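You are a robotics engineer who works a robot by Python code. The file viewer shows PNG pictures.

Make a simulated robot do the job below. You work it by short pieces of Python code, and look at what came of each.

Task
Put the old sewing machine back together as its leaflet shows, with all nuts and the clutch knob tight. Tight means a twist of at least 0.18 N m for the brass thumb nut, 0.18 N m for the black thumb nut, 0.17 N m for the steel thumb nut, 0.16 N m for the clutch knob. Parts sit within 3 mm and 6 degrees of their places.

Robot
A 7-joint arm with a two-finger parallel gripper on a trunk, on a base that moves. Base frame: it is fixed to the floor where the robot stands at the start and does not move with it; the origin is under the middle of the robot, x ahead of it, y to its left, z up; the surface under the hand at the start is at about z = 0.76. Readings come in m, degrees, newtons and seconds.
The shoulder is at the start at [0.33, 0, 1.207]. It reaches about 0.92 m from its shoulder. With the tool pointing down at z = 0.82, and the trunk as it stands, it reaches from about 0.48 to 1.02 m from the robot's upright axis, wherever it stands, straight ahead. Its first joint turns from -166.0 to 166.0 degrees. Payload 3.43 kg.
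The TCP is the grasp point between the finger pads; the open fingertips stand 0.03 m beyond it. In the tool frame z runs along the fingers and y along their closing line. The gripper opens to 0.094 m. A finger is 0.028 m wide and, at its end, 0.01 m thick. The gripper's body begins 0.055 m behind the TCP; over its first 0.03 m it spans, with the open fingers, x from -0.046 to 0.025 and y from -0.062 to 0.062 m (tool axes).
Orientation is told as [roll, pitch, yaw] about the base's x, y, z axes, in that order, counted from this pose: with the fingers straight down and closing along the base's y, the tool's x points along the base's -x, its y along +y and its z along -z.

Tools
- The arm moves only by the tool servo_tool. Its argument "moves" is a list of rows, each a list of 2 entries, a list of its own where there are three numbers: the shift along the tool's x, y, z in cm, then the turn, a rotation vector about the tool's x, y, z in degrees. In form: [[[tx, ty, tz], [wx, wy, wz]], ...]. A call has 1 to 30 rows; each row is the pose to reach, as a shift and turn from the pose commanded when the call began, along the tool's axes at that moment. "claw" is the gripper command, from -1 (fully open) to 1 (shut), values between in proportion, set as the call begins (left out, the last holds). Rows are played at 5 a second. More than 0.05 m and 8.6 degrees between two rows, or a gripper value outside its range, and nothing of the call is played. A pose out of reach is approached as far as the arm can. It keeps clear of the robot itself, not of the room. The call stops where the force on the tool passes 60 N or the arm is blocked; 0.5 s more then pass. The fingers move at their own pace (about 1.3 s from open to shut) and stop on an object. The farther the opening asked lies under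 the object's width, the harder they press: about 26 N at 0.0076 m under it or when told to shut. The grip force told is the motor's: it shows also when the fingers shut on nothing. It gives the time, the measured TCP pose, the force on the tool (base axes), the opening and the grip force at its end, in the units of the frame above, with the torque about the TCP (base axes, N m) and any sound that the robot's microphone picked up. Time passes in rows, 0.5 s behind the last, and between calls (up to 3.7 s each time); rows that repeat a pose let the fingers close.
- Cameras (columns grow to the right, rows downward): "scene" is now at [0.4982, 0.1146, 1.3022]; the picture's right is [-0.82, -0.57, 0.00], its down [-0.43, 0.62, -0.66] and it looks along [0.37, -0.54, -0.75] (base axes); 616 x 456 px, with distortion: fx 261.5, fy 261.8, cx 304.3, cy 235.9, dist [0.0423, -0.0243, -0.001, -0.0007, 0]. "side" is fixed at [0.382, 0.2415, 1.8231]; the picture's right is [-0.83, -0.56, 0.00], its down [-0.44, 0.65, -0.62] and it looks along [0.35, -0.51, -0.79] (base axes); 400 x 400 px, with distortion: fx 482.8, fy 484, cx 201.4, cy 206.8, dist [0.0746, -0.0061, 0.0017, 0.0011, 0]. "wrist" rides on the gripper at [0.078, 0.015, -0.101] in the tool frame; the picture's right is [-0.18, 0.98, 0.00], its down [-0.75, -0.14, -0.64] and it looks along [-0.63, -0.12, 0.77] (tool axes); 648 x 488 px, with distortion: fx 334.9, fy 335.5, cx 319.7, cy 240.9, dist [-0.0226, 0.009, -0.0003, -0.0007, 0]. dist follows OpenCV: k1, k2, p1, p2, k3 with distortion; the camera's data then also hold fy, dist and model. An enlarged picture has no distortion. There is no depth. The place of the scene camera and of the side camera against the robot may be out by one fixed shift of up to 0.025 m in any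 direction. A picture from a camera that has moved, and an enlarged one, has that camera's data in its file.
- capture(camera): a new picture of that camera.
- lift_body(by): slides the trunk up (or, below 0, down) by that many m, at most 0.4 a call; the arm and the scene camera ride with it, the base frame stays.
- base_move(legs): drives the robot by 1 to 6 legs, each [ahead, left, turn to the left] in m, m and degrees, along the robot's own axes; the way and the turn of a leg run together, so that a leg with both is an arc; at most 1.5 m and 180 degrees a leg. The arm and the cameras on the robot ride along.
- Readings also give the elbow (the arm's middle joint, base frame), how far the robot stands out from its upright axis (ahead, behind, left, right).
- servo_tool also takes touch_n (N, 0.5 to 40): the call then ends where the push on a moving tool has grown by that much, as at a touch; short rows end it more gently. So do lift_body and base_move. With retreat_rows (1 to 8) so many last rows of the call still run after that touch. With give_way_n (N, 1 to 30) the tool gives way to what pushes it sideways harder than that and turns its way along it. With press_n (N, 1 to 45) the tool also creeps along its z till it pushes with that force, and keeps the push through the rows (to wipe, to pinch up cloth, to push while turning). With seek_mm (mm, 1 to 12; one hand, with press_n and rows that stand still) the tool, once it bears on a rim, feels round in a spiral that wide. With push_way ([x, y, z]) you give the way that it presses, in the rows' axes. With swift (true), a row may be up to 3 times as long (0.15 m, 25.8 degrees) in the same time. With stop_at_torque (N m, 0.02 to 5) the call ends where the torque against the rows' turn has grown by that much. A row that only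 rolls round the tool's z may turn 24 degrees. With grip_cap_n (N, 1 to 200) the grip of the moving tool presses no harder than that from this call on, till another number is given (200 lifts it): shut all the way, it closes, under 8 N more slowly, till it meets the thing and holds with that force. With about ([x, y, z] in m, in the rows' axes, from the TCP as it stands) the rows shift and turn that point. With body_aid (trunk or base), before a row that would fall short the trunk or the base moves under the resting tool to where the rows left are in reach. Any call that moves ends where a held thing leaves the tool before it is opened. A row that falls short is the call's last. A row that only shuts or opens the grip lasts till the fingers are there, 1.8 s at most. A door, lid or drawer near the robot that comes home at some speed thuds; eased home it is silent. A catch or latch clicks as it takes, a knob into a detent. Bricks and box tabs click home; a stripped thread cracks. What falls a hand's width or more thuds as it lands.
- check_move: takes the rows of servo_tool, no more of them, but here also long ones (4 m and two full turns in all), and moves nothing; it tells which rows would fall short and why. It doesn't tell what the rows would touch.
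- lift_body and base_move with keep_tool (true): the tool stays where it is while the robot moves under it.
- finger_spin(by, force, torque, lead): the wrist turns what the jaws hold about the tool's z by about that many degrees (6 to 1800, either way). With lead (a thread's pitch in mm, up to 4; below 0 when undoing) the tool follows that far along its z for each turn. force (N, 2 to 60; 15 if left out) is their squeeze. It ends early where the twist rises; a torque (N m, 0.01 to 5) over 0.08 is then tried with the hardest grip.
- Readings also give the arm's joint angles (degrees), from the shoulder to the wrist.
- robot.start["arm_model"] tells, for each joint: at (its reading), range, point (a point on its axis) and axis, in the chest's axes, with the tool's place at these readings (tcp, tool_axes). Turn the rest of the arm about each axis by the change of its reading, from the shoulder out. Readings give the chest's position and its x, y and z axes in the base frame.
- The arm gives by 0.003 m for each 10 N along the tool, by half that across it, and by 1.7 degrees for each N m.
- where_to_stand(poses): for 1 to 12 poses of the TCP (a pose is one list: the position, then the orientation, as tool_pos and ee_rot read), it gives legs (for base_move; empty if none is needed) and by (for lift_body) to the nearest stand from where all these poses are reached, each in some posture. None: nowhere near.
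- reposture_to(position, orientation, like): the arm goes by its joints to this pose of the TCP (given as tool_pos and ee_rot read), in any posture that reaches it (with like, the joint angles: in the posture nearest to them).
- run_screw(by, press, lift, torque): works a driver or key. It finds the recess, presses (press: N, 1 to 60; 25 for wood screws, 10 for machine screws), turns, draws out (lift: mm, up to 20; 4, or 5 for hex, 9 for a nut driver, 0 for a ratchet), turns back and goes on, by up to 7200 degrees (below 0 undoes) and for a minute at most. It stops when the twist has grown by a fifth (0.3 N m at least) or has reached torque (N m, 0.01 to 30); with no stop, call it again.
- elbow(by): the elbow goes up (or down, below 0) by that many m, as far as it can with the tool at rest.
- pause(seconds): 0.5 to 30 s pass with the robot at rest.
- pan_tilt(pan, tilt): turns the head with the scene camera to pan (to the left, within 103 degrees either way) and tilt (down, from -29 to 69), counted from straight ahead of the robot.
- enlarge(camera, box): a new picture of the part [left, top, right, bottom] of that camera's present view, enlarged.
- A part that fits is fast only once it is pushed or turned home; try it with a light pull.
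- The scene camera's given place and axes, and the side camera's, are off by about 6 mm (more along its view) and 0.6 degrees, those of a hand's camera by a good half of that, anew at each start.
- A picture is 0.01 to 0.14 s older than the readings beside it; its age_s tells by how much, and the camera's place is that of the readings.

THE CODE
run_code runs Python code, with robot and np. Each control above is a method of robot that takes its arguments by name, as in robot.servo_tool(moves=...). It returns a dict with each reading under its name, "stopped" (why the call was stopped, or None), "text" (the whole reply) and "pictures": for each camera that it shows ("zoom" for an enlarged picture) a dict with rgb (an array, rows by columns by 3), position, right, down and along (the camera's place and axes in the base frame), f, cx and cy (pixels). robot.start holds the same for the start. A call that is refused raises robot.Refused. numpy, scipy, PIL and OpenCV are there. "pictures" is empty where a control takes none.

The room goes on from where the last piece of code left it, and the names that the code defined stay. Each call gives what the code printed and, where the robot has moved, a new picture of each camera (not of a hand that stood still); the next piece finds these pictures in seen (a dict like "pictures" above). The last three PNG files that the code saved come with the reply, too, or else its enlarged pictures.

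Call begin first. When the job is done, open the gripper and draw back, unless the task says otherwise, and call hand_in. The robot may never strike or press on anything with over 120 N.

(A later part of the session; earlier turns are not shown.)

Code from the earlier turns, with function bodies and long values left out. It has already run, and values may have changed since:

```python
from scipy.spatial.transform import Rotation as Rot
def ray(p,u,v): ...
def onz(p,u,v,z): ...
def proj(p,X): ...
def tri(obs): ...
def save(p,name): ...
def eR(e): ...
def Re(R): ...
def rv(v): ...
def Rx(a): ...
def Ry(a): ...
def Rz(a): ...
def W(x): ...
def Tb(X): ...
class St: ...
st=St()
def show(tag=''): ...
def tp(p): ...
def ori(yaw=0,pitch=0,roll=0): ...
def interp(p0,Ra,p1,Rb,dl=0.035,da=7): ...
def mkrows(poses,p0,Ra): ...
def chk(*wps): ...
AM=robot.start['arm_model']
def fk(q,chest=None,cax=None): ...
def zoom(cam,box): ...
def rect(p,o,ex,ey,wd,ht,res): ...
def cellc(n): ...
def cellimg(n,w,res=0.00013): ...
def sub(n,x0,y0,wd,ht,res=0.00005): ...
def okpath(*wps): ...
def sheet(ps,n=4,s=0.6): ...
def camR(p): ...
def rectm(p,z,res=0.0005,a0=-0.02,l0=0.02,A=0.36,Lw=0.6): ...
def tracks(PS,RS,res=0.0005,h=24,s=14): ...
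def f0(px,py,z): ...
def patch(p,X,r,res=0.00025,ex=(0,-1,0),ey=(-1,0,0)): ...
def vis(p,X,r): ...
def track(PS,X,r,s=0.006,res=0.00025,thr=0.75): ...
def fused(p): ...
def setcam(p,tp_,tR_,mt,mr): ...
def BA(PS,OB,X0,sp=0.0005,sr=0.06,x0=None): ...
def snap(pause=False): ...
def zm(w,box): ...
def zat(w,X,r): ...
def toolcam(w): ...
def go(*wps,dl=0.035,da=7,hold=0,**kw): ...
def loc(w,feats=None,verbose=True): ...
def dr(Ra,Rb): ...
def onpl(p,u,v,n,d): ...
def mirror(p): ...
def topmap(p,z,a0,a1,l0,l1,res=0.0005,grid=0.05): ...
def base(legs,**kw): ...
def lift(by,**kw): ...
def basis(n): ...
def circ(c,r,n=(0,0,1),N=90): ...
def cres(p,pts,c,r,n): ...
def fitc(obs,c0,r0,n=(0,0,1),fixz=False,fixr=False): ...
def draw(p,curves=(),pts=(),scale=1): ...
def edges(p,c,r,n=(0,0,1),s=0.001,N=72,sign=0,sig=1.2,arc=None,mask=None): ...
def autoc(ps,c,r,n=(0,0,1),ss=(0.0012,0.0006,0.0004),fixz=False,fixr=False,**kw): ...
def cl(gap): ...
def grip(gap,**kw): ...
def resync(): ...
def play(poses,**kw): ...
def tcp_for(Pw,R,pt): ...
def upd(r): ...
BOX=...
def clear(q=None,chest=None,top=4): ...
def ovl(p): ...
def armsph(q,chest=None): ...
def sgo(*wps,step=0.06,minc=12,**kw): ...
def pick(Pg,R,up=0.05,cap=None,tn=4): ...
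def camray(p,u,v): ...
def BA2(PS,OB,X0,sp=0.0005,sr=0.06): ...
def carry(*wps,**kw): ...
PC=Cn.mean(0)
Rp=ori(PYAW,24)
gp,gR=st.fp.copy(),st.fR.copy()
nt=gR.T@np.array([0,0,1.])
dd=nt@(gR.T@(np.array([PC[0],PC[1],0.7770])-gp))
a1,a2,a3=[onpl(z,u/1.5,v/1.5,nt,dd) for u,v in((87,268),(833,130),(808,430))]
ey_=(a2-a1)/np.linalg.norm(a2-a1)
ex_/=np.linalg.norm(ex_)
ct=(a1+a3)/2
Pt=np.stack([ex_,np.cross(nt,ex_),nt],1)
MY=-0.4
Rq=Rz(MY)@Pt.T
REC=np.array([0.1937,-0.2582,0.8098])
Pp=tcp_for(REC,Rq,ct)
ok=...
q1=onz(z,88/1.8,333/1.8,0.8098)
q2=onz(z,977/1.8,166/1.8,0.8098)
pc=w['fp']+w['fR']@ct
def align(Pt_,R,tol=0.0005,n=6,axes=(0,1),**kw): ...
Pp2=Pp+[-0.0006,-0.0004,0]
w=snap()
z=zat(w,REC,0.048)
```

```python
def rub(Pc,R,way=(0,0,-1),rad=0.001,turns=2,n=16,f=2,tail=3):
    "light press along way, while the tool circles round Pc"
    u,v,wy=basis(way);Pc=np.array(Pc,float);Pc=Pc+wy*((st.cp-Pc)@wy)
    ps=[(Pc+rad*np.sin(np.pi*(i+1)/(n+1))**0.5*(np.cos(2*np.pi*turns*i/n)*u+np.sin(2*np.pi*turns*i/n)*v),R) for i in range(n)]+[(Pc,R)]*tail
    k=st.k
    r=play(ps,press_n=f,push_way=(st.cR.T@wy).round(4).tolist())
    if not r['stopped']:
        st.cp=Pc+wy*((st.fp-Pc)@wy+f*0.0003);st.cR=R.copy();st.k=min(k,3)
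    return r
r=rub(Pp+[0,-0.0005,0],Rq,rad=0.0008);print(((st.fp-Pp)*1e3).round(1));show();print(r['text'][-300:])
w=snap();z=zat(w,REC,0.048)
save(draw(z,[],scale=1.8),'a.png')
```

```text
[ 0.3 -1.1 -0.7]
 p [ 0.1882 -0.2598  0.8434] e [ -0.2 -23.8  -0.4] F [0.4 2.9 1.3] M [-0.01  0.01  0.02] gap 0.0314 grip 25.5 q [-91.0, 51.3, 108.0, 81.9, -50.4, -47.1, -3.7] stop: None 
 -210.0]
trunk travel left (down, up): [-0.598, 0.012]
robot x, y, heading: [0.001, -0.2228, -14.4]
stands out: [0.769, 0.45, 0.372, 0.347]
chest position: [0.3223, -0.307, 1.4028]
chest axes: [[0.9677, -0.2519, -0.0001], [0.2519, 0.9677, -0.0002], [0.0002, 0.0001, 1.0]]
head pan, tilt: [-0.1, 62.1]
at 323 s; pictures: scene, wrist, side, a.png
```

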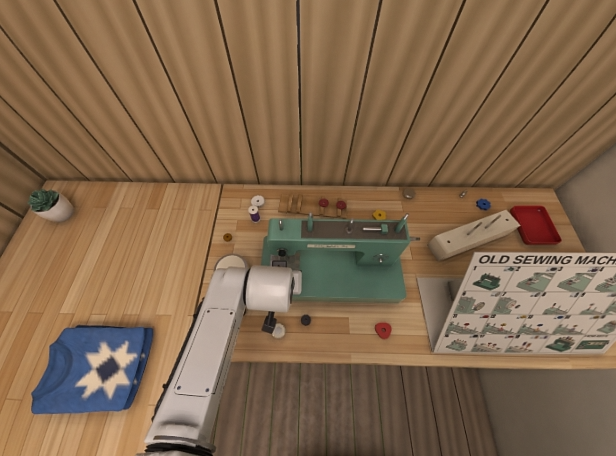

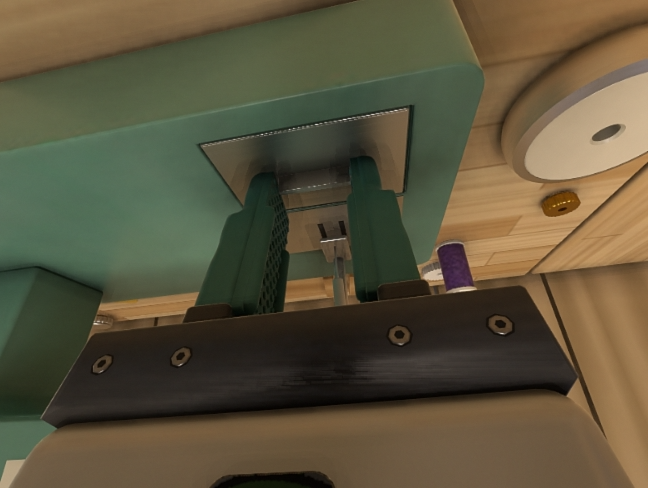

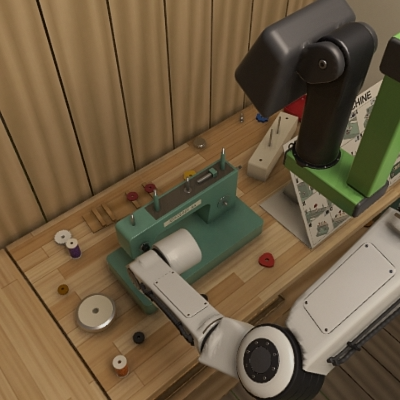

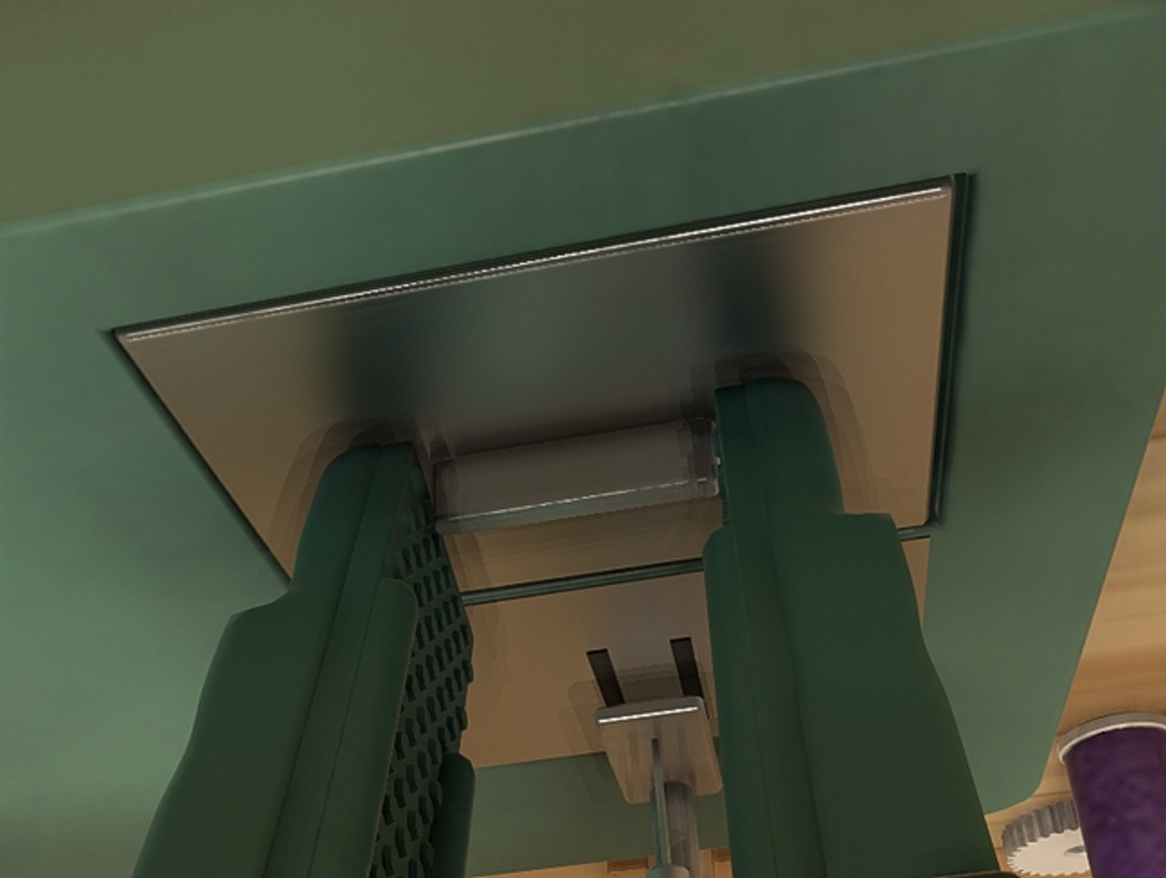

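```python
go((st.cp+[0,0.0004,0.0003],Rq));grip(0.046);show()
go((st.cp+[-0.005,0,0.03],Rq),dl=0.01);go(([0.12,-0.26,0.92],ori(0,0)),claw=-1)
w=snap();save(zat(w,REC,0.055),'a.png')
DV=[]
for p,R in [([0.08,-0.25,0.88],ori(0,0)),([0.07,-0.23,0.88],ori(-60,0)),([0.07,-0.27,0.88],ori(60,0))]:
    if not sgo((p,R)): break
    w=snap();DV.append(zat(w,[0.0755,-0.2502,0.772],0.028))
SV=[]
for p,R in [([0.12,-0.40,0.92],ori(-35,25)),([0.14,-0.49,0.92],ori(0,30)),([0.13,-0.48,0.88],ori(0,70)),([0.14,-0.42,0.88],ori(-40,60))]:
    if not sgo((p,R)): break
    w=snap();SV.append(zat(w,[0.235,-0.49,0.865],0.03));show()
save(np.vstack([np.hstack([b['rgb'] for b in DV[:2]]),np.hstack([DV[2]['rgb'],DV[2]['rgb']*0])]),'b.png')
save(sheet(SV,2,1),'c.png')
```

```text
p [ 0.1877 -0.2611  0.8431] e [ -0.3 -23.8  -0.4] F [ 0.7 -0.6 -0.8] M [-0.01 -0.    0.01] gap 0.0464 grip 0.0 q [-90.9, 51.2, 108.0, 82.0, -50.3, -47.2, -3.9] stop: None 
[(('body', 'arm'), 111), (('flange', 'arm'), 123), (('body', 'bed'), 129), (('body', 'posts'), 136)]
[(('body', 'arm'), 112), (('flange', 'arm'), 133), (('body', 'bed'), 134), (('body', 'posts'), 141)]
[(('body', 'arm'), 111), (('flange', 'arm'), 131), (('body', 'bed'), 132), (('body', 'posts'), 136)]
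[(('body', 'arm'), 104), (('body', 'posts'), 124), (('flange', 'arm'), 134), (('flange', 'posts'), 143)]
 p [ 0.1198 -0.4     0.9186] e [  0.1 -25.  -35.3] F [ 0.   0.  -0.2] M [ 0.03 -0.    0.  ] gap 0.0938 grip 0.2 q [-90.1, 64.4, 121.6, 108.7, -55.9, -47.0, 5.0] stop: None 
[(('body', 'leaf'), 72), (('body', 'arm'), 98), (('flange', 'leaf'), 105), (('body', 'posts'), 116)]
 p [ 0.1404 -0.491   0.9208] e [ -0.3 -30.    0.4] F [ 0.8  0.5 -0.4] M [ 0.03 -0.04 -0.03] gap 0.0938 grip 0.1 q [-95.6, 38.4, 118.8, 120.6, -16.2, -73.3, -36.0] stop: None 
would fall short: row 1 (row 1: joint 3 at its end (1 is at the shoulder); short by 0.004 m and 3.0 degrees; another posture of the arm reaches the last pose; with body_aid the robot looks for a place from which the rows are in reach)
at 346 s; pictures: scene, wrist, side, a.png, b.png, c.png
```

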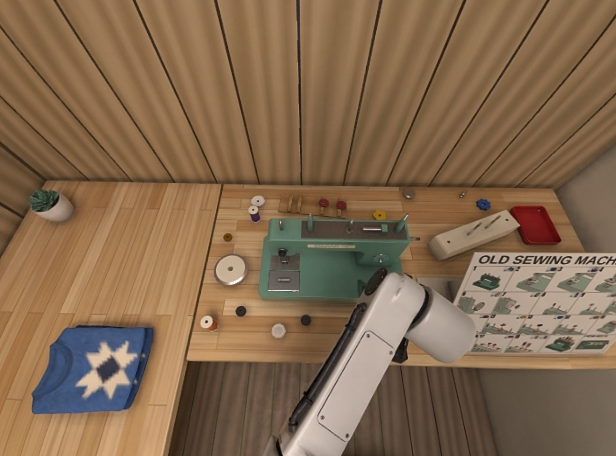

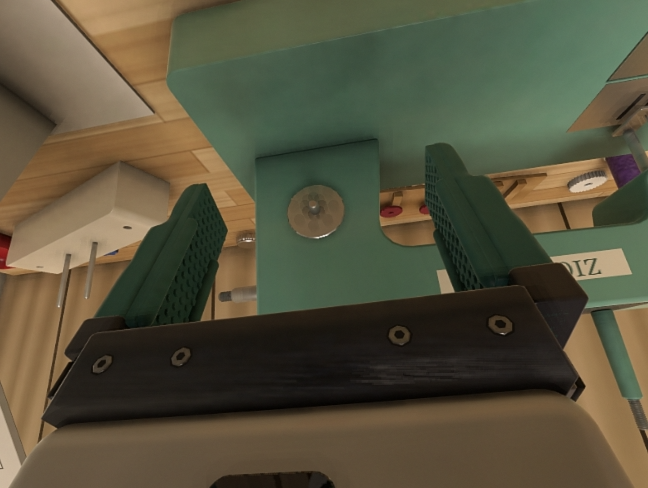

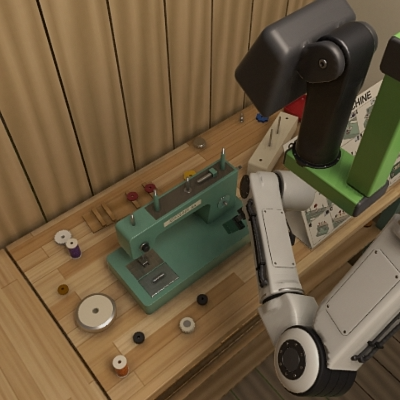

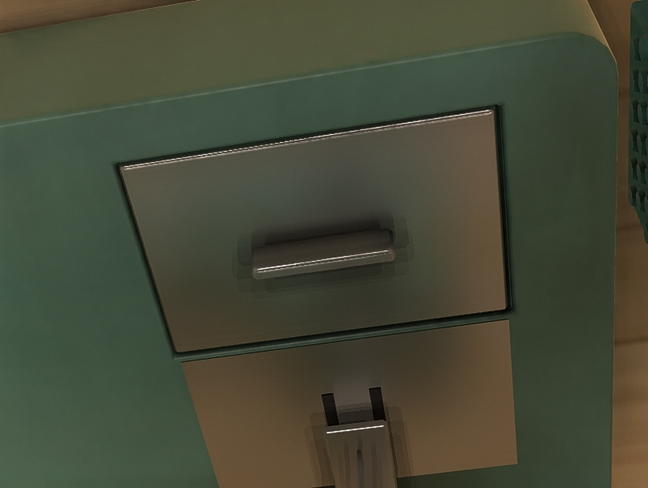

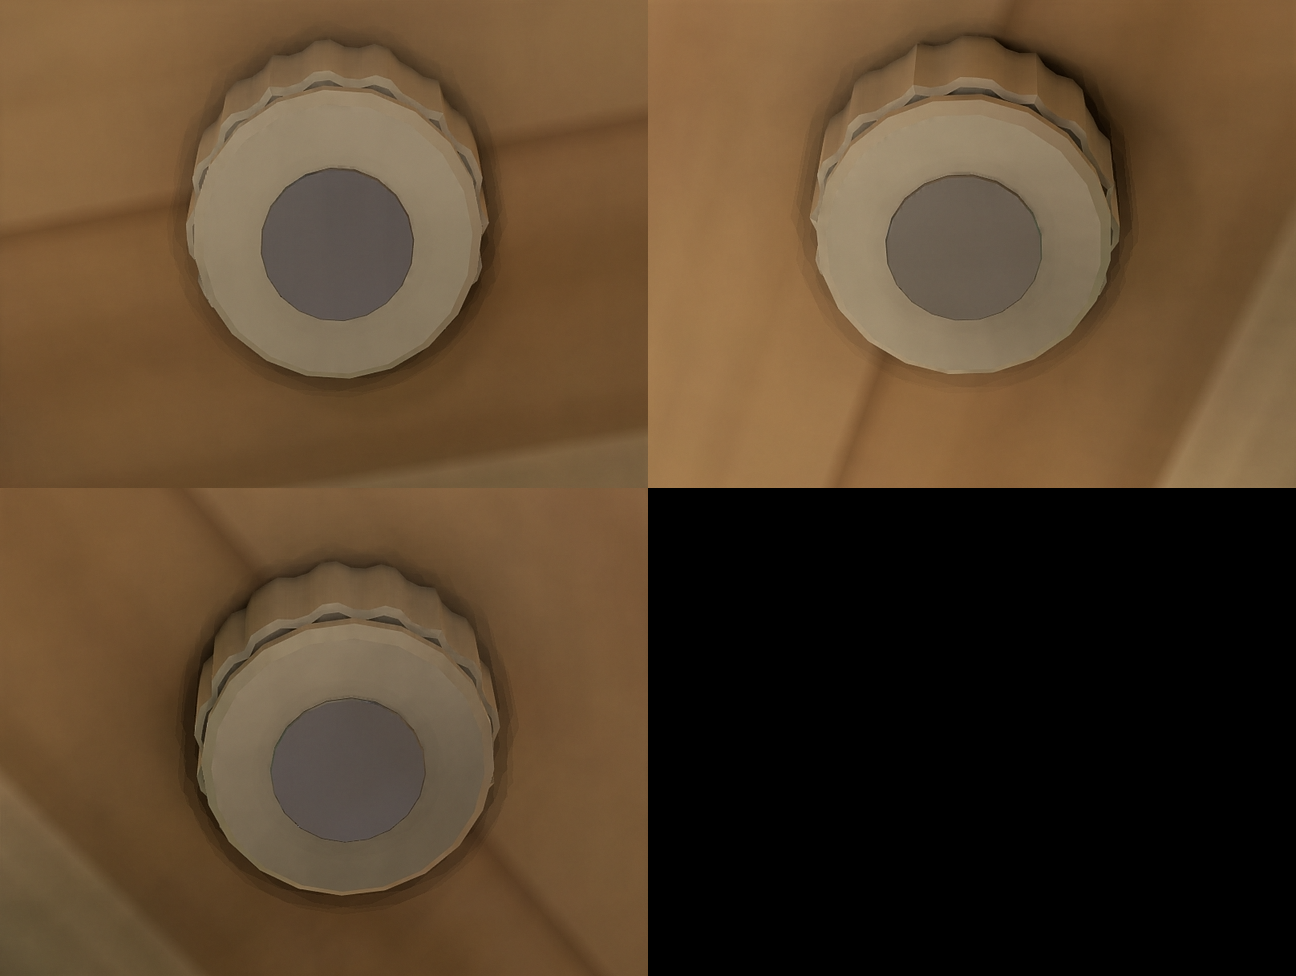

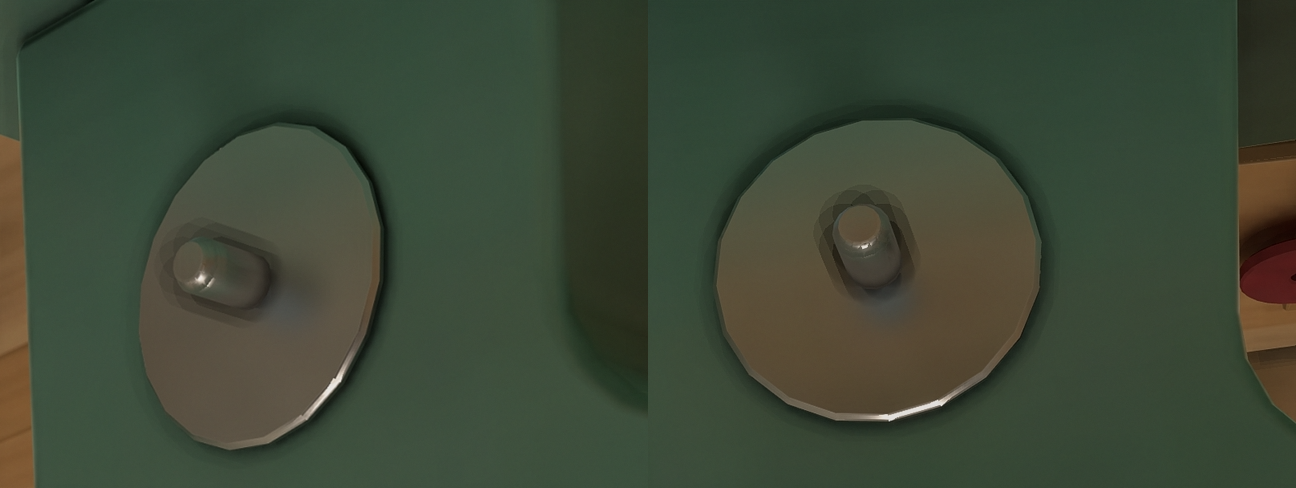

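```python
NA=Rz(MY)@np.array([1.,0,0]);NL=Rz(MY)@np.array([0,1.,0])
A,B=SV
tip,e=tri([(A,188,265),(B,859-648,226)]);print('tip',tip,e)
c,r,e=fitc([(A,[(278,124),(381,228),(231,449),(140,316),(340,380),(180,190),(350,150)]),(B,[(260,119),(392,245),(242,421),(68,280),(115,167),(345,355),(130,400)])],[0.243,-0.49,0.865],0.02,NA);print(c,r,e)
c,r,e,n=autoc(SV,c,r,NA,ss=(0.0008,0.0005));print('disc',c,r,e,n);DISC=c.copy()
save(np.hstack([draw(z,[circ(c,r,NA),circ(c-NA*0.0015,0.004,NA,30),circ(tip+NA*0.002,0.004,NA,30)]) for z in SV]),'a.png')
X,e=tri([(DV[0],337,244),(DV[1],964-648,247),(DV[2],348,770-488)]);print(X,e)
c,r,e,n=autoc(DV,X,0.009,sign=1);print('dial cap',c,r,e,n);DIAL=c.copy()
save(np.hstack([draw(z,[circ(c,r),circ(c-[0,0,0.001],0.0172),circ([c[0],c[1],0.7605],0.018)]) for z in DV[:2]]),'b.png')
```

```text
tip [ 0.2238 -0.5026  0.866 ] [0.2, 0.2]
[ 0.2359 -0.5029  0.8655] 0.020970702715307998 0.06334009842008138
disc [ 0.2355 -0.5026  0.8657] 0.02082352949991628 0.073 [69, 70]
[ 0.0735 -0.2478  0.7791] [0.6, 0.3, 0.6]
dial cap [ 0.0738 -0.2484  0.7777] 0.00899541406098075 0.054 [72, 72, 37]
at 346 s; pictures: a.png, b.png
```

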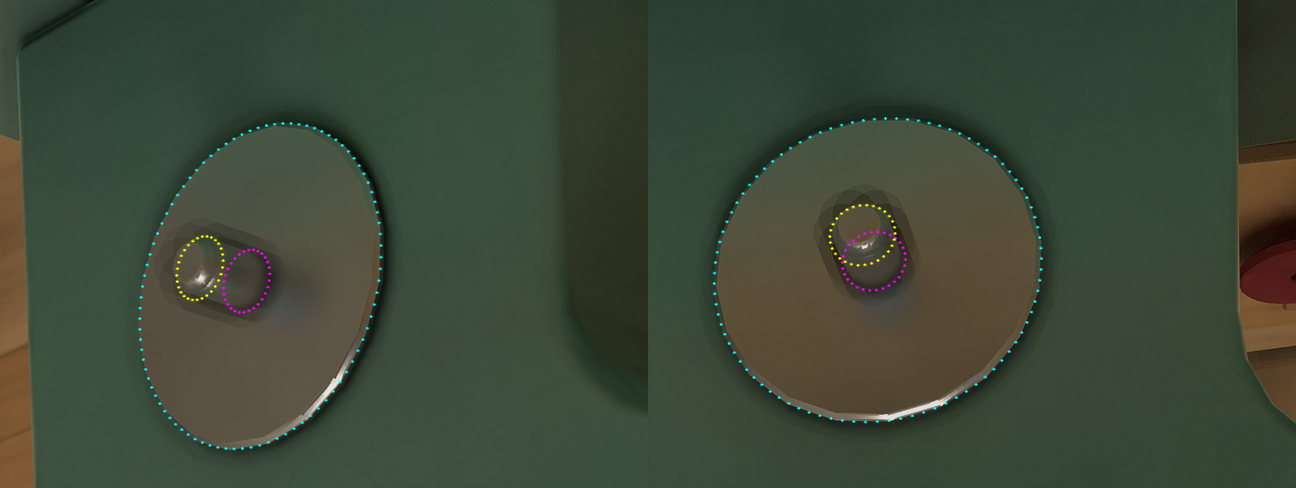

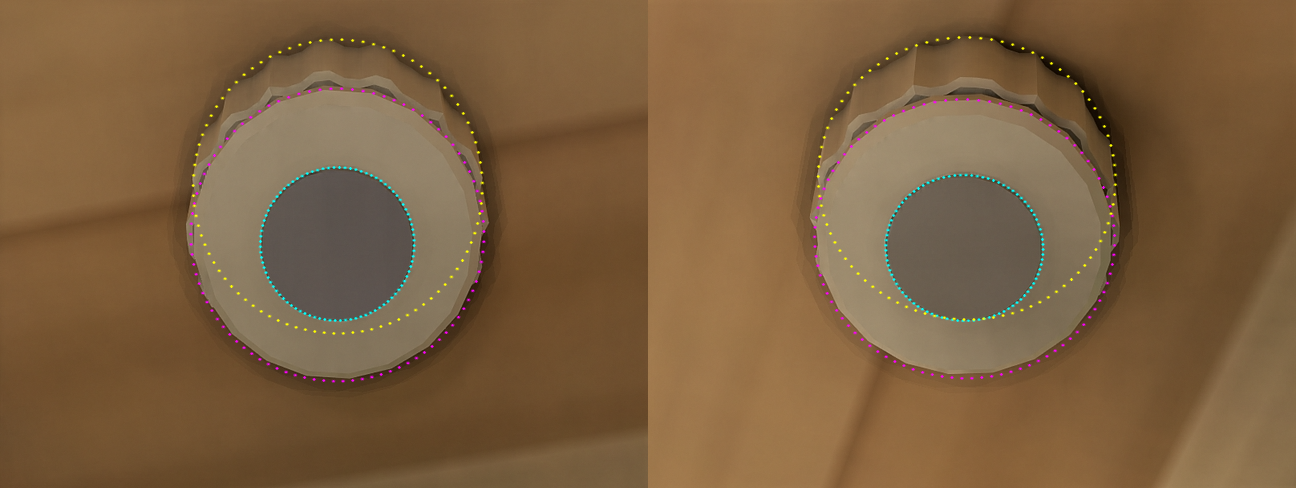

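```python
BOX['arm']=([0.236,-0.548,0.81],[0.303,-0.225,0.958])
LIM=np.array(AM['range'])
def ik(p,R,q0,chest=None,w=0.02,iters=60,center=0.0):
    q=np.array(q0,float)
    for it in range(iters):
        t,Rr,P,A=fk(q,chest)
        e=np.concatenate([np.array(p)-t,0.3*Rot.from_matrix(R@Rr.T).as_rotvec()])
        J=np.vstack([np.cross(A,t-P).T,0.3*A.T])
        Jp=J.T@np.linalg.inv(J@J.T+1e-4*np.eye(6));dq=np.degrees(Jp@e)
        mid=LIM.mean(1);hw=(LIM[:,1]-LIM[:,0])/2;u=(q-mid)/hw
        dq+=(np.eye(7)-Jp@J)@(-center*np.sign(u)*np.abs(u)**6*20)
        q=np.clip(q+dq*min(1,15/max(1e-9,abs(dq).max())),LIM[:,0],LIM[:,1])
        if np.linalg.norm(e)<2e-4 and (center==0 or it>25): break
    return q,np.linalg.norm(e)
def simpath(wps,q0=None,p0=None,R0_=None,chest=None,center=0.3,verbose=True):
    q=st.q if q0 is None else np.array(q0,float)
    p,R=fk(q,chest)[:2];worst=None
    for p1,R1 in wps:
        for pp,RR in interp(p,R,np.array(p1,float),R1,0.04,10):
            q,e=ik(pp,RR,q,chest,iters=8,center=center)
        q,e=ik(p1,R1,q,chest);p,R=np.array(p1,float),R1
        if verbose: print(np.round(p1,3),q.round(0),'err',round(e*1e3,1),clear(q,chest,3))
    return q
RD=Rz(MY)@ori(0,90)@Rz(180)
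ch=Tb(st.r['chest position'])
for dch in ([0,0,0],[-0.12,0,0],[-0.12,-0.1,-0.1],[-0.18,0,-0.1]):
    c=ch+dch;print(c)
    q,_=ik([0.1,-0.3,0.95],ori(0,0),st.q,c,center=0.3)
    simpath([([0.074,-0.248,0.80],ori(-90,0)),([0.08,-0.3,0.92],ori(-90,0)),([0.12,-0.46,0.92],ori(0,45)@Rz(140)),([0.16,-0.5,0.866],RD),([0.2,-0.5026,0.866],RD)],q,chest=c)
```

```text
[-0.2239 -0.4887  1.4033]
[ 0.074 -0.248  0.8  ] [-93.  54. 116.  80. -55. -63.  87.] err 0.0 [(('body', 'bed'), 56), (('body', 'table'), 92), (('flange', 'bed'), 94)]
[ 0.08 -0.3   0.92] [-95.  59. 110. 103. -55. -81.  73.] err 0.0 [(('body', 'arm'), 100), (('body', 'posts'), 121), (('flange', 'arm'), 133)]
[ 0.12 -0.46  0.92] [-94.  54. 132. 126.   1. -58.  78.] err 0.0 [(('body', 'leaf'), 116), (('body', 'arm'), 133), (('cam', 'arm'), 146)]
[ 0.16  -0.5    0.866] [-81.  40. 147.  99.  81. -68.  62.] err 33.9 [(('body', 'bed'), 40), (('wrist', 'table'), 56), (('body', 'leaf'), 59)]
[ 0.2   -0.503  0.866] [-77.  38. 143.  95.  79. -63.  62.] err 0.0 [(('body', 'bed'), 17), (('wrist', 'table'), 45), (('body', 'leaf'), 49)]
[-0.3439 -0.4887  1.4033]
[ 0.074 -0.248  0.8  ] [-70.  51.  99.  57. -59. -64.  93.] err 0.0 [(('body', 'bed'), 56), (('body', 'table'), 92), (('flange', 'bed'), 94)]
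[ 0.08 -0.3   0.92] [-74.  58.  97.  82. -59. -80.  77.] err 0.0 [(('body', 'arm'), 100), (('body', 'posts'), 121), (('flange', 'arm'), 133)]
[ 0.12 -0.46  0.92] [-76.  51. 113. 108. -10. -54.  84.] err 0.0 [(('body', 'leaf'), 116), (('body', 'arm'), 133), (('cam', 'arm'), 146)]
[ 0.16  -0.5    0.866] [-78.  27. 124.  85.  88. -44.  61.] err 0.0 [(('body', 'leaf'), 49), (('body', 'bed'), 51), (('body', 'table'), 56)]
[ 0.2   -0.503  0.866] [-68.  24. 110.  78.  91. -39.  59.] err 0.0 [(('body', 'bed'), 17), (('wrist', 'table'), 46), (('body', 'leaf'), 49)]
[-0.3439 -0.5887  1.3033]
[ 0.074 -0.248  0.8  ] [-76.  63.  98.  59. -69. -70. 102.] err 0.0 [(('body', 'bed'), 56), (('body', 'table'), 92), (('flange', 'bed'), 94)]
[ 0.08 -0.3   0.92] [-79.  71.  95.  81. -72. -82.  87.] err 0.0 [(('body', 'arm'), 100), (('body', 'posts'), 121), (('flange', 'arm'), 133)]
[ 0.12 -0.46  0.92] [-86.  64. 106. 114. -30. -51.  96.] err 0.0 [(('body', 'leaf'), 116), (('body', 'arm'), 133), (('cam', 'arm'), 146)]
[ 0.16  -0.5    0.866] [-109.   28.  121.  105.   68.  -15.   88.] err 0.0 [(('body', 'leaf'), 49), (('body', 'bed'), 51), (('wrist', 'table'), 54)]
[ 0.2   -0.503  0.866] [-97.  26. 109.  99.  65. -14.  91.] err 0.0 [(('body', 'bed'), 17), (('wrist', 'table'), 44), (('body', 'leaf'), 49)]
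[-0.4039 -0.4887  1.3033]
[ 0.074 -0.248  0.8  ] [-64.  62.  97.  61. -68. -71.  89.] err 0.0 [(('body', 'bed'), 56), (('body', 'table'), 92), (('flange', 'bed'), 94)]
[ 0.08 -0.3   0.92] [-65.  70.  94.  79. -71. -83.  75.] err 0.0 [(('body', 'arm'), 100), (('body', 'posts'), 121), (('flange', 'arm'), 133)]
[ 0.12 -0.46  0.92] [-64.  66. 103. 109. -24. -59.  79.] err 0.0 [(('body', 'leaf'), 116), (('body', 'arm'), 133), (('cam', 'arm'), 146)]
[ 0.16  -0.5    0.866] [-64.  42. 115.  97.  61. -49.  76.] err 0.0 [(('body', 'leaf'), 49), (('body', 'bed'), 51), (('wrist', 'table'), 54)]
[ 0.2   -0.503  0.866] [-58.  39. 105.  90.  61. -44.  77.] err 0.0 [(('body', 'bed'), 17), (('wrist', 'table'), 44), (('body', 'leaf'), 49)]
at 346 s; pictures: none, as the robot has not moved
```

```python
carry(([0.12,-0.35,0.95],ori(-20,5)))
base([[-0.12,0,0]],keep_tool=True)
Rd=ori(-90,0);Pg=np.array([DIAL[0],DIAL[1],0.7935])
if carry(([0.074,-0.26,0.92],Rd),(Pg+[0,0,0.05],Rd),claw=cl(0.05)):
    for dz in (0.04,0.03,0.024):
        go((Pg+[0,0,dz],Rd));print(((st.fp-Pg)*1e3).round(1),dr(st.fR,Rd).round(2))
    w=snap();z=zat(w,DIAL,0.03);res=autoc([z],DIAL,0.009,sign=1,fixz=True,fixr=True);print(res)
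    Pg[:2]=(res[0][:2]+DIAL[:2])/2
    gp,gR=pick(Pg,Rd,up=0.06)
    ct=gR.T@(np.array([Pg[0],Pg[1],0.778])-gp);nt=gR.T@np.array([0,0,1.]);print(ct,nt)
    w=snap();z=toolcam(zat(w,st.fp+st.fR@ct,0.026))
    res=autoc([z],ct,0.009,nt,fixz=True,fixr=True,sign=1,ss=(0.002,0.001,0.0005));print(res)
    save(draw(z,[circ(res[0],0.009,nt),circ(res[0]-0.0175*nt,0.018,nt)],scale=1.5),'a.png')
```

```text
[(('body', 'arm'), 97), (('body', 'posts'), 103), (('flange', 'posts'), 119), (('flange', 'arm'), 128)]
chest [-0.3429 -0.4894  1.4013] [-0.1123, -0.1905, -14.5] None
[(('body', 'bed'), 96), (('body', 'arm'), 97), (('flange', 'arm'), 116), (('body', 'posts'), 127)]
[ 0.1  0.2 41.9] [-0.03 -0.04 -0.08]
[ 0.1  0.9 31.9] [ 0.1  -0.05 -0.11]
[-0.5  0.2 24.2] [ 0.04 -0.04 -0.13]
(array([ 0.0734, -0.2486,  0.7777]), 0.009, 0.146, [43])
at [-1.  -0.6  0.2]
grip p [ 0.0731 -0.2496  0.7939] e [  0.    0.  -90.1] F [-0.5  0.6  1.8] M [0.01 0.02 0.  ] gap 0.0349 grip 26.1 q [-68.8, 54.1, 104.7, 56.0, -64.6, -60.2, 91.7] stop: None 
up p [ 0.0731 -0.2498  0.8532] e [  0.1   0.  -90.1] F [-0.3 -0.2 -0.1] M [ 0.03 -0.01  0.01] gap 0.0349 grip 26.1 q [-72.8, 59.9, 106.0, 67.9, -65.6, -65.9, 85.8] stop: None 
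[0.0002 0.0008 0.0159] [ 0.0009 -0.0013 -1.    ]
(array([0.0011, 0.0001, 0.0159]), 0.009, 0.15, [45])
at 363 s; pictures: scene, wrist, side, a.png
```

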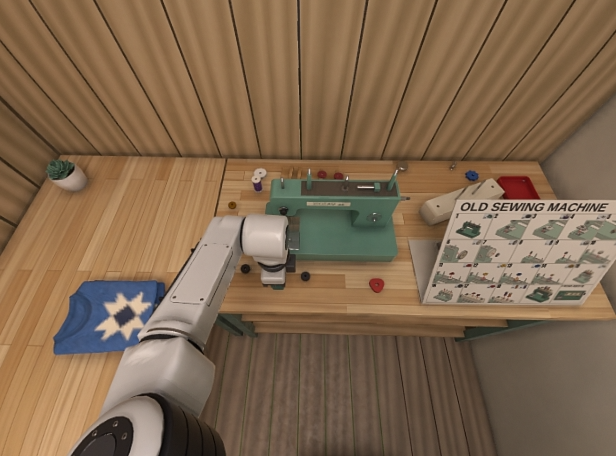

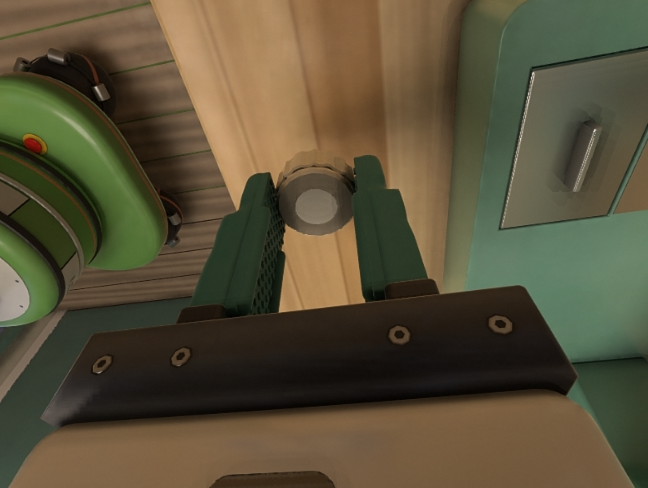

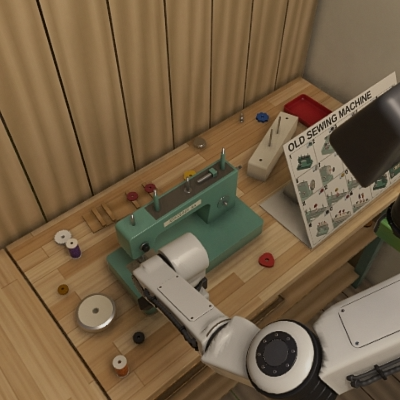

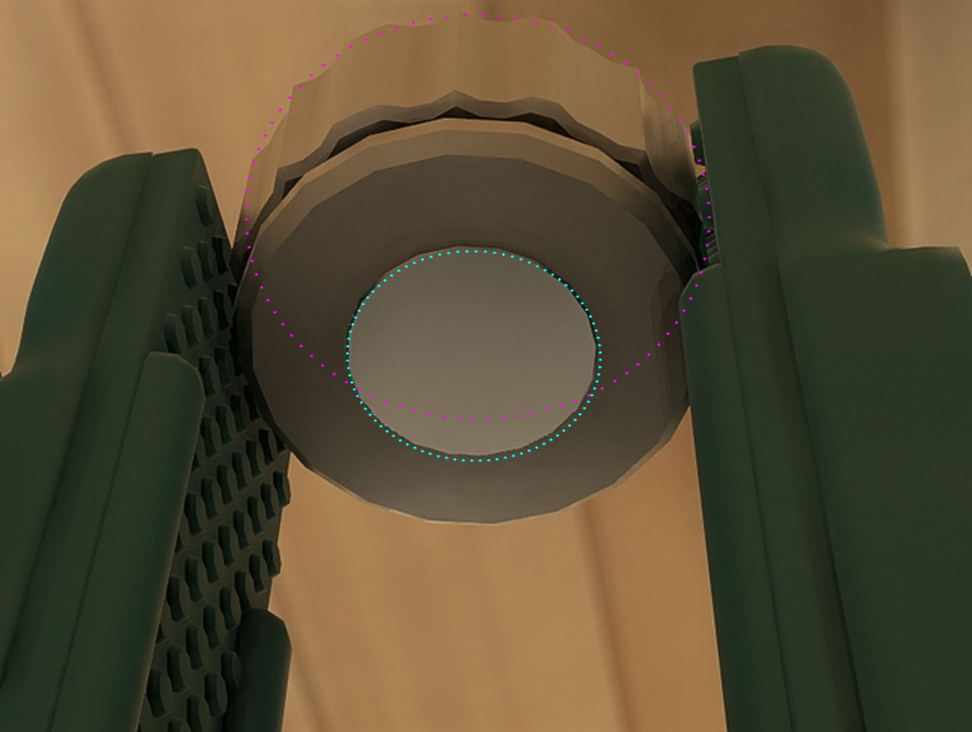

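```python
ct=np.array([0.0012,0.0001,0.0335])   # centre of the dial's back face in the tool
SEAT=np.array([0.2345,-0.5026,0.8658]);Pp=tcp_for(SEAT,RD,ct);print(Pp)
ok=sgo(([0.08,-0.3,0.92],ori(-90,0)),([0.11,-0.45,0.92],ori(0,45)@Rz(140)),([0.13,-0.49,0.885],Rz(MY)@ori(0,82)@Rz(175)),(Pp-NA*0.06,RD),step=0.1);show()
if ok:
    ZS=[]
    for d in (0.06,0.055,0.05):
        go((Pp-NA*d,RD));w=snap();z=zat(w,DISC,0.03);ZS.append(z)
        print(((st.fp-Pp)*1e3).round(1),dr(st.fR,RD).round(2),autoc([z],DISC,0.0208,NA,fixz=True,fixr=True,arc=([0,0,1],-0.3)))
    print(autoc(ZS+SV,DISC,0.0208,NA,arc=([0,0,1],-0.5)))
    save(draw(z,[circ(DISC,0.0208,NA),circ(tip,0.0025,NA,20)],scale=1.5),'a.png')
```

```text
[ 0.201  -0.5023  0.8646]
[(('body', 'leaf'), 51), (('body', 'table'), 54), (('flange', 'table'), 59), (('wrist', 'table'), 65)]
 p [ 0.1433 -0.501   0.8635] e [  38.    89.8 -142.3] F [ 0.4 -0.2 -0.5] M [ 0.03 -0.    0.  ] gap 0.0349 grip 26.0 q [-62.8, 40.2, 132.2, 87.2, 72.5, -63.4, 58.3] stop: None 
[-59.    1.4   0.4] [-0.15  0.19  0.22] (array([ 0.2355, -0.5032,  0.8666]), 0.0208, 0.064, [37])
[-54.9   0.5  -0.6] [-0.1   0.23  0.16] (array([ 0.2355, -0.5036,  0.8655]), 0.0208, 0.061, [38])
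[-50.6   0.   -0.4] [-0.16  0.28  0.19] (array([ 0.2355, -0.5039,  0.8654]), 0.0208, 0.064, [38])
(array([ 0.2357, -0.5028,  0.8655]), np.float64(0.02090996802457559), 0.118, [34, 16, 25, 41, 45])
at 375 s; pictures: scene, wrist, side, a.png
```

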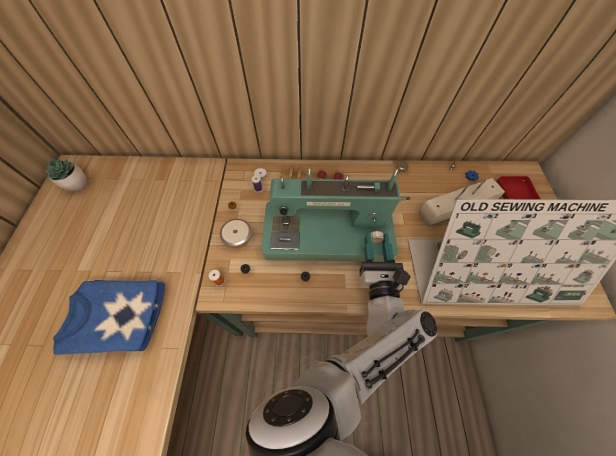

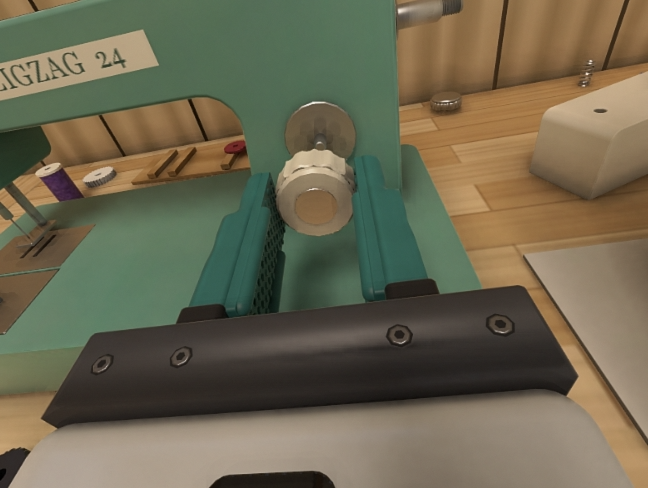

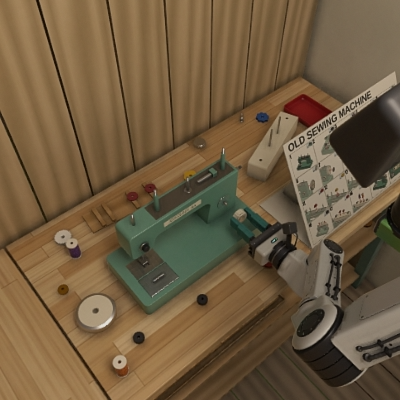

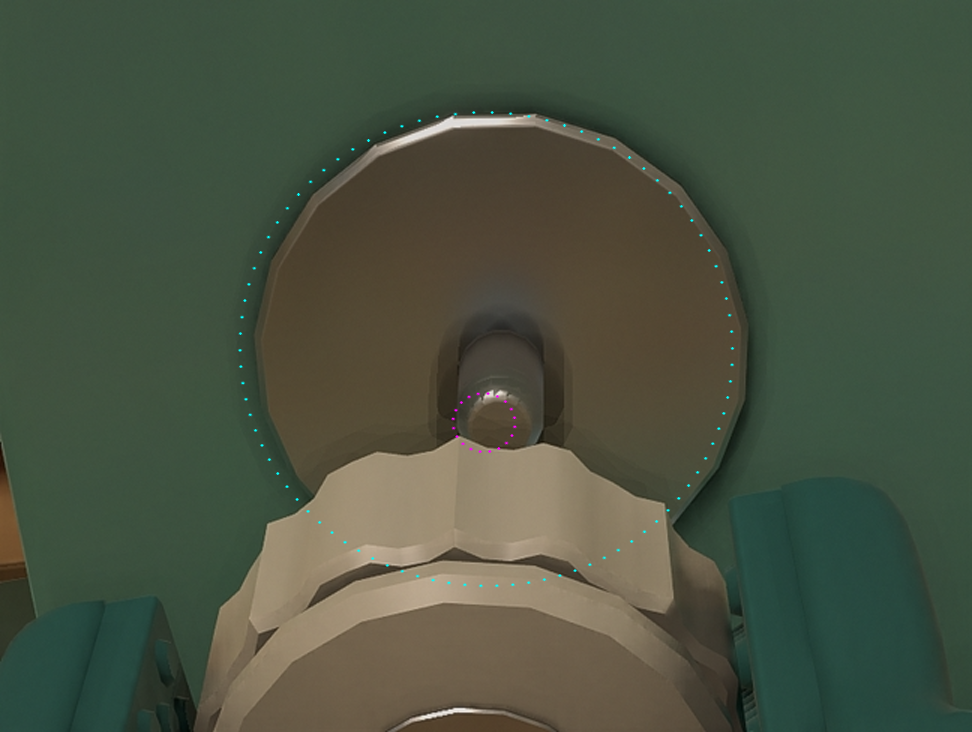

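```python
SEAT=np.array([0.2345,-0.5034,0.8658]);Pp=tcp_for(SEAT,RD,ct)
for d in (0.035,0.025,0.018,0.014):
    go((Pp-NA*d,RD),touch_n=4);print(((st.fp-Pp)*1e3).round(1),dr(st.fR,RD).round(2))
go((Pp+NA*0.002,RD),dl=0.001,touch_n=3);print(((st.fp-Pp)*1e3).round(1));show()
w=snap();z=zat(w,DISC,0.03);print(autoc([z],DISC,0.0208,NA,fixz=True,fixr=True,arc=([0,0,1],0.3)))
save(draw(z,[circ(DISC,0.0208,NA)],scale=1.2),'a.png')
```

```text
[-37.2   0.2  -0.2] [0.06 0.01 0.21]
[-25.5   1.5   1.4] [0.08 0.01 0.13]
[-17.   -0.1   0.5] [0.09 0.03 0.13]
[-13.3   0.4   0.1] [ 0.17 -0.03  0.16]
SOUND: ['heard: snap']
STOPPED stopped in row 16: the force on the tool changed by as much 
[-1.  -0.4  0.1]
 p [ 0.2002 -0.5045  0.8637] e [-129.2   89.8   50.6] F [-1.5  0.6  1.5] M [ 0.04 -0.05 -0.06] gap 0.0349 grip 26.2 q [-53.0, 39.1, 121.0, 77.5, 71.9, -58.5, 55.4] stop: stopped in row 16: the force on the tool changed by as much as was asked; the commanded pose now lies on the row's line, as far along as the tool got 
(array([ 0.2355, -0.5037,  0.8663]), 0.0208, 0.037, [26])
at 382 s; pictures: scene, wrist, side, a.png
```

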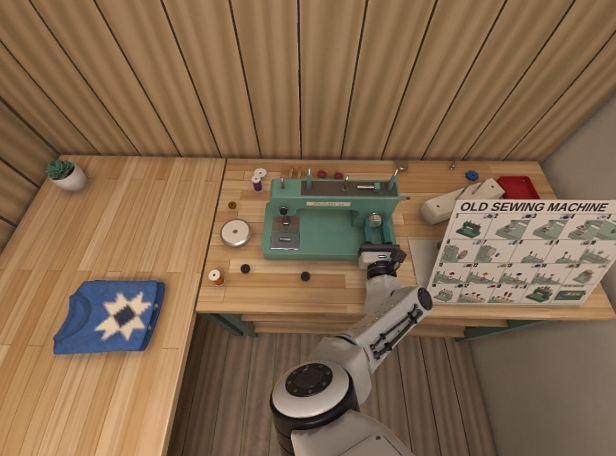

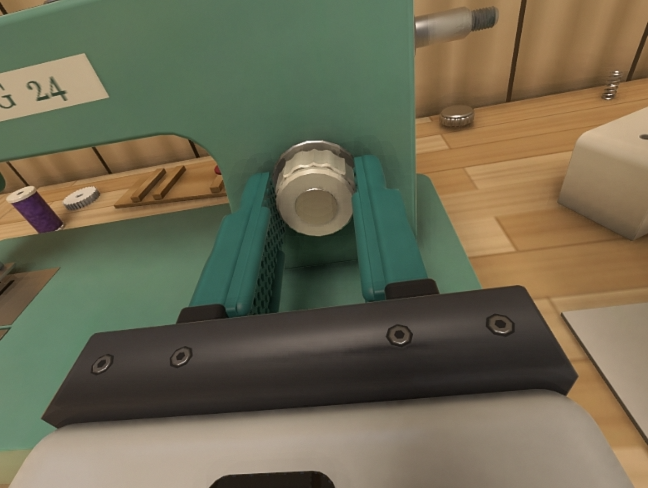

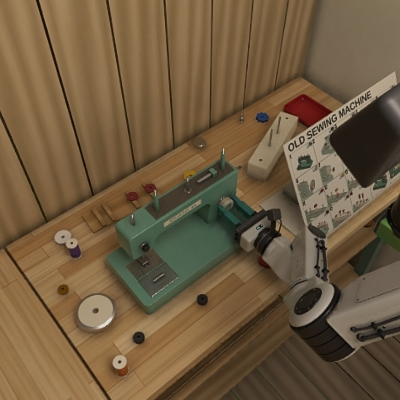

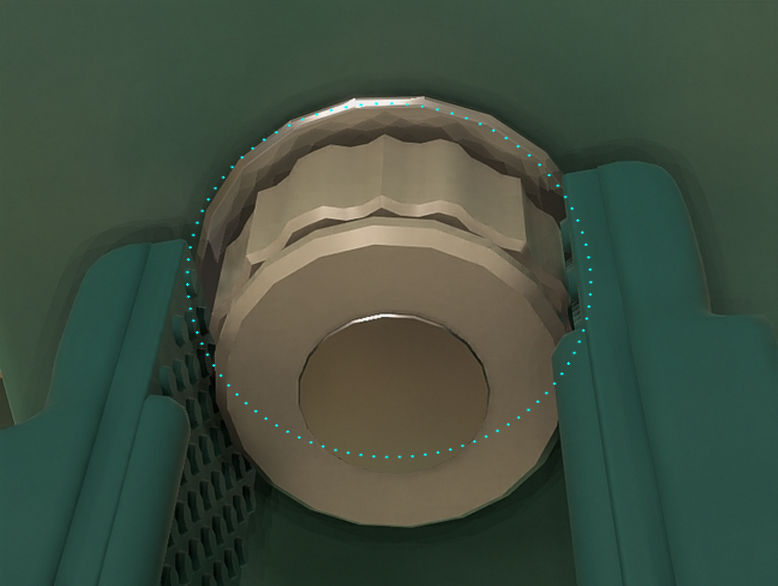

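```python
st.filt=False
c0=st.cp.copy()
go((c0+NA*0.003,RD),dl=0.001,hold=2);print(((st.fp-Pp)*1e3).round(1));show('push')
go((c0-NA*0.0012,RD),dl=0.001,hold=2);print(((st.fp-Pp)*1e3).round(1));show('pull')
go((c0+NA*0.001,RD),dl=0.001,hold=2);print(((st.fp-Pp)*1e3).round(1));show('rest')
st.filt=True
grip(0.05);go((st.cp-NA*0.05,RD),dl=0.01)
w=snap();z=zat(w,DISC-NA*0.01,0.032)
print(autoc([z],[0.217,-0.5034,0.8658],0.009,NA,fixz=True,fixr=True))
save(draw(z,[circ(DISC,0.0208,NA),circ([0.217,-0.5034,0.8658],0.009,NA)],scale=1.2),'a.png')
HV=[zat(w,[0.27,-0.565,0.917],0.03)]
```

```text
[-0.9  0.2 -0.6]
code60:4: UserWarning: Gimbal lock detected. Setting third angle to zero since it is not possible to uniquely determine all angles.
  go((c0+NA*0.003,RD),dl=0.001,hold=2);print(((st.fp-Pp)*1e3).round(1));show('push')
push p [ 0.2002 -0.5044  0.8638] e [-179.5   90.     0. ] F [-8.6  0.3 -0.1] M [-0.   -0.06  0.14] gap 0.0349 grip 26.3 q [-53.0, 39.2, 121.1, 77.5, 71.9, -58.3, 55.2] stop: None 
[-0.9  0.2 -0.6]
pull p [ 0.2002 -0.5044  0.8638] e [-80.3  89.7  99.1] F [ 2.1 -1.2 -2.1] M [-0.    0.09  0.09] gap 0.0349 grip 25.9 q [-53.2, 39.3, 121.2, 77.8, 71.8, -58.3, 55.4] stop: None 
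[-0.9  0.2 -0.6]
rest p [ 0.2002 -0.5044  0.8638] e [-101.6   89.8   77.8] F [-3.4 -1.5  1.7] M [0.06 0.03 0.12] gap 0.0349 grip 25.8 q [-53.0, 39.2, 121.1, 77.5, 71.9, -58.3, 55.3] stop: None 
(array([ 0.217 , -0.5021,  0.8652]), 0.009, 0.046, [69])
at 388 s; pictures: scene, wrist, side, a.png
```

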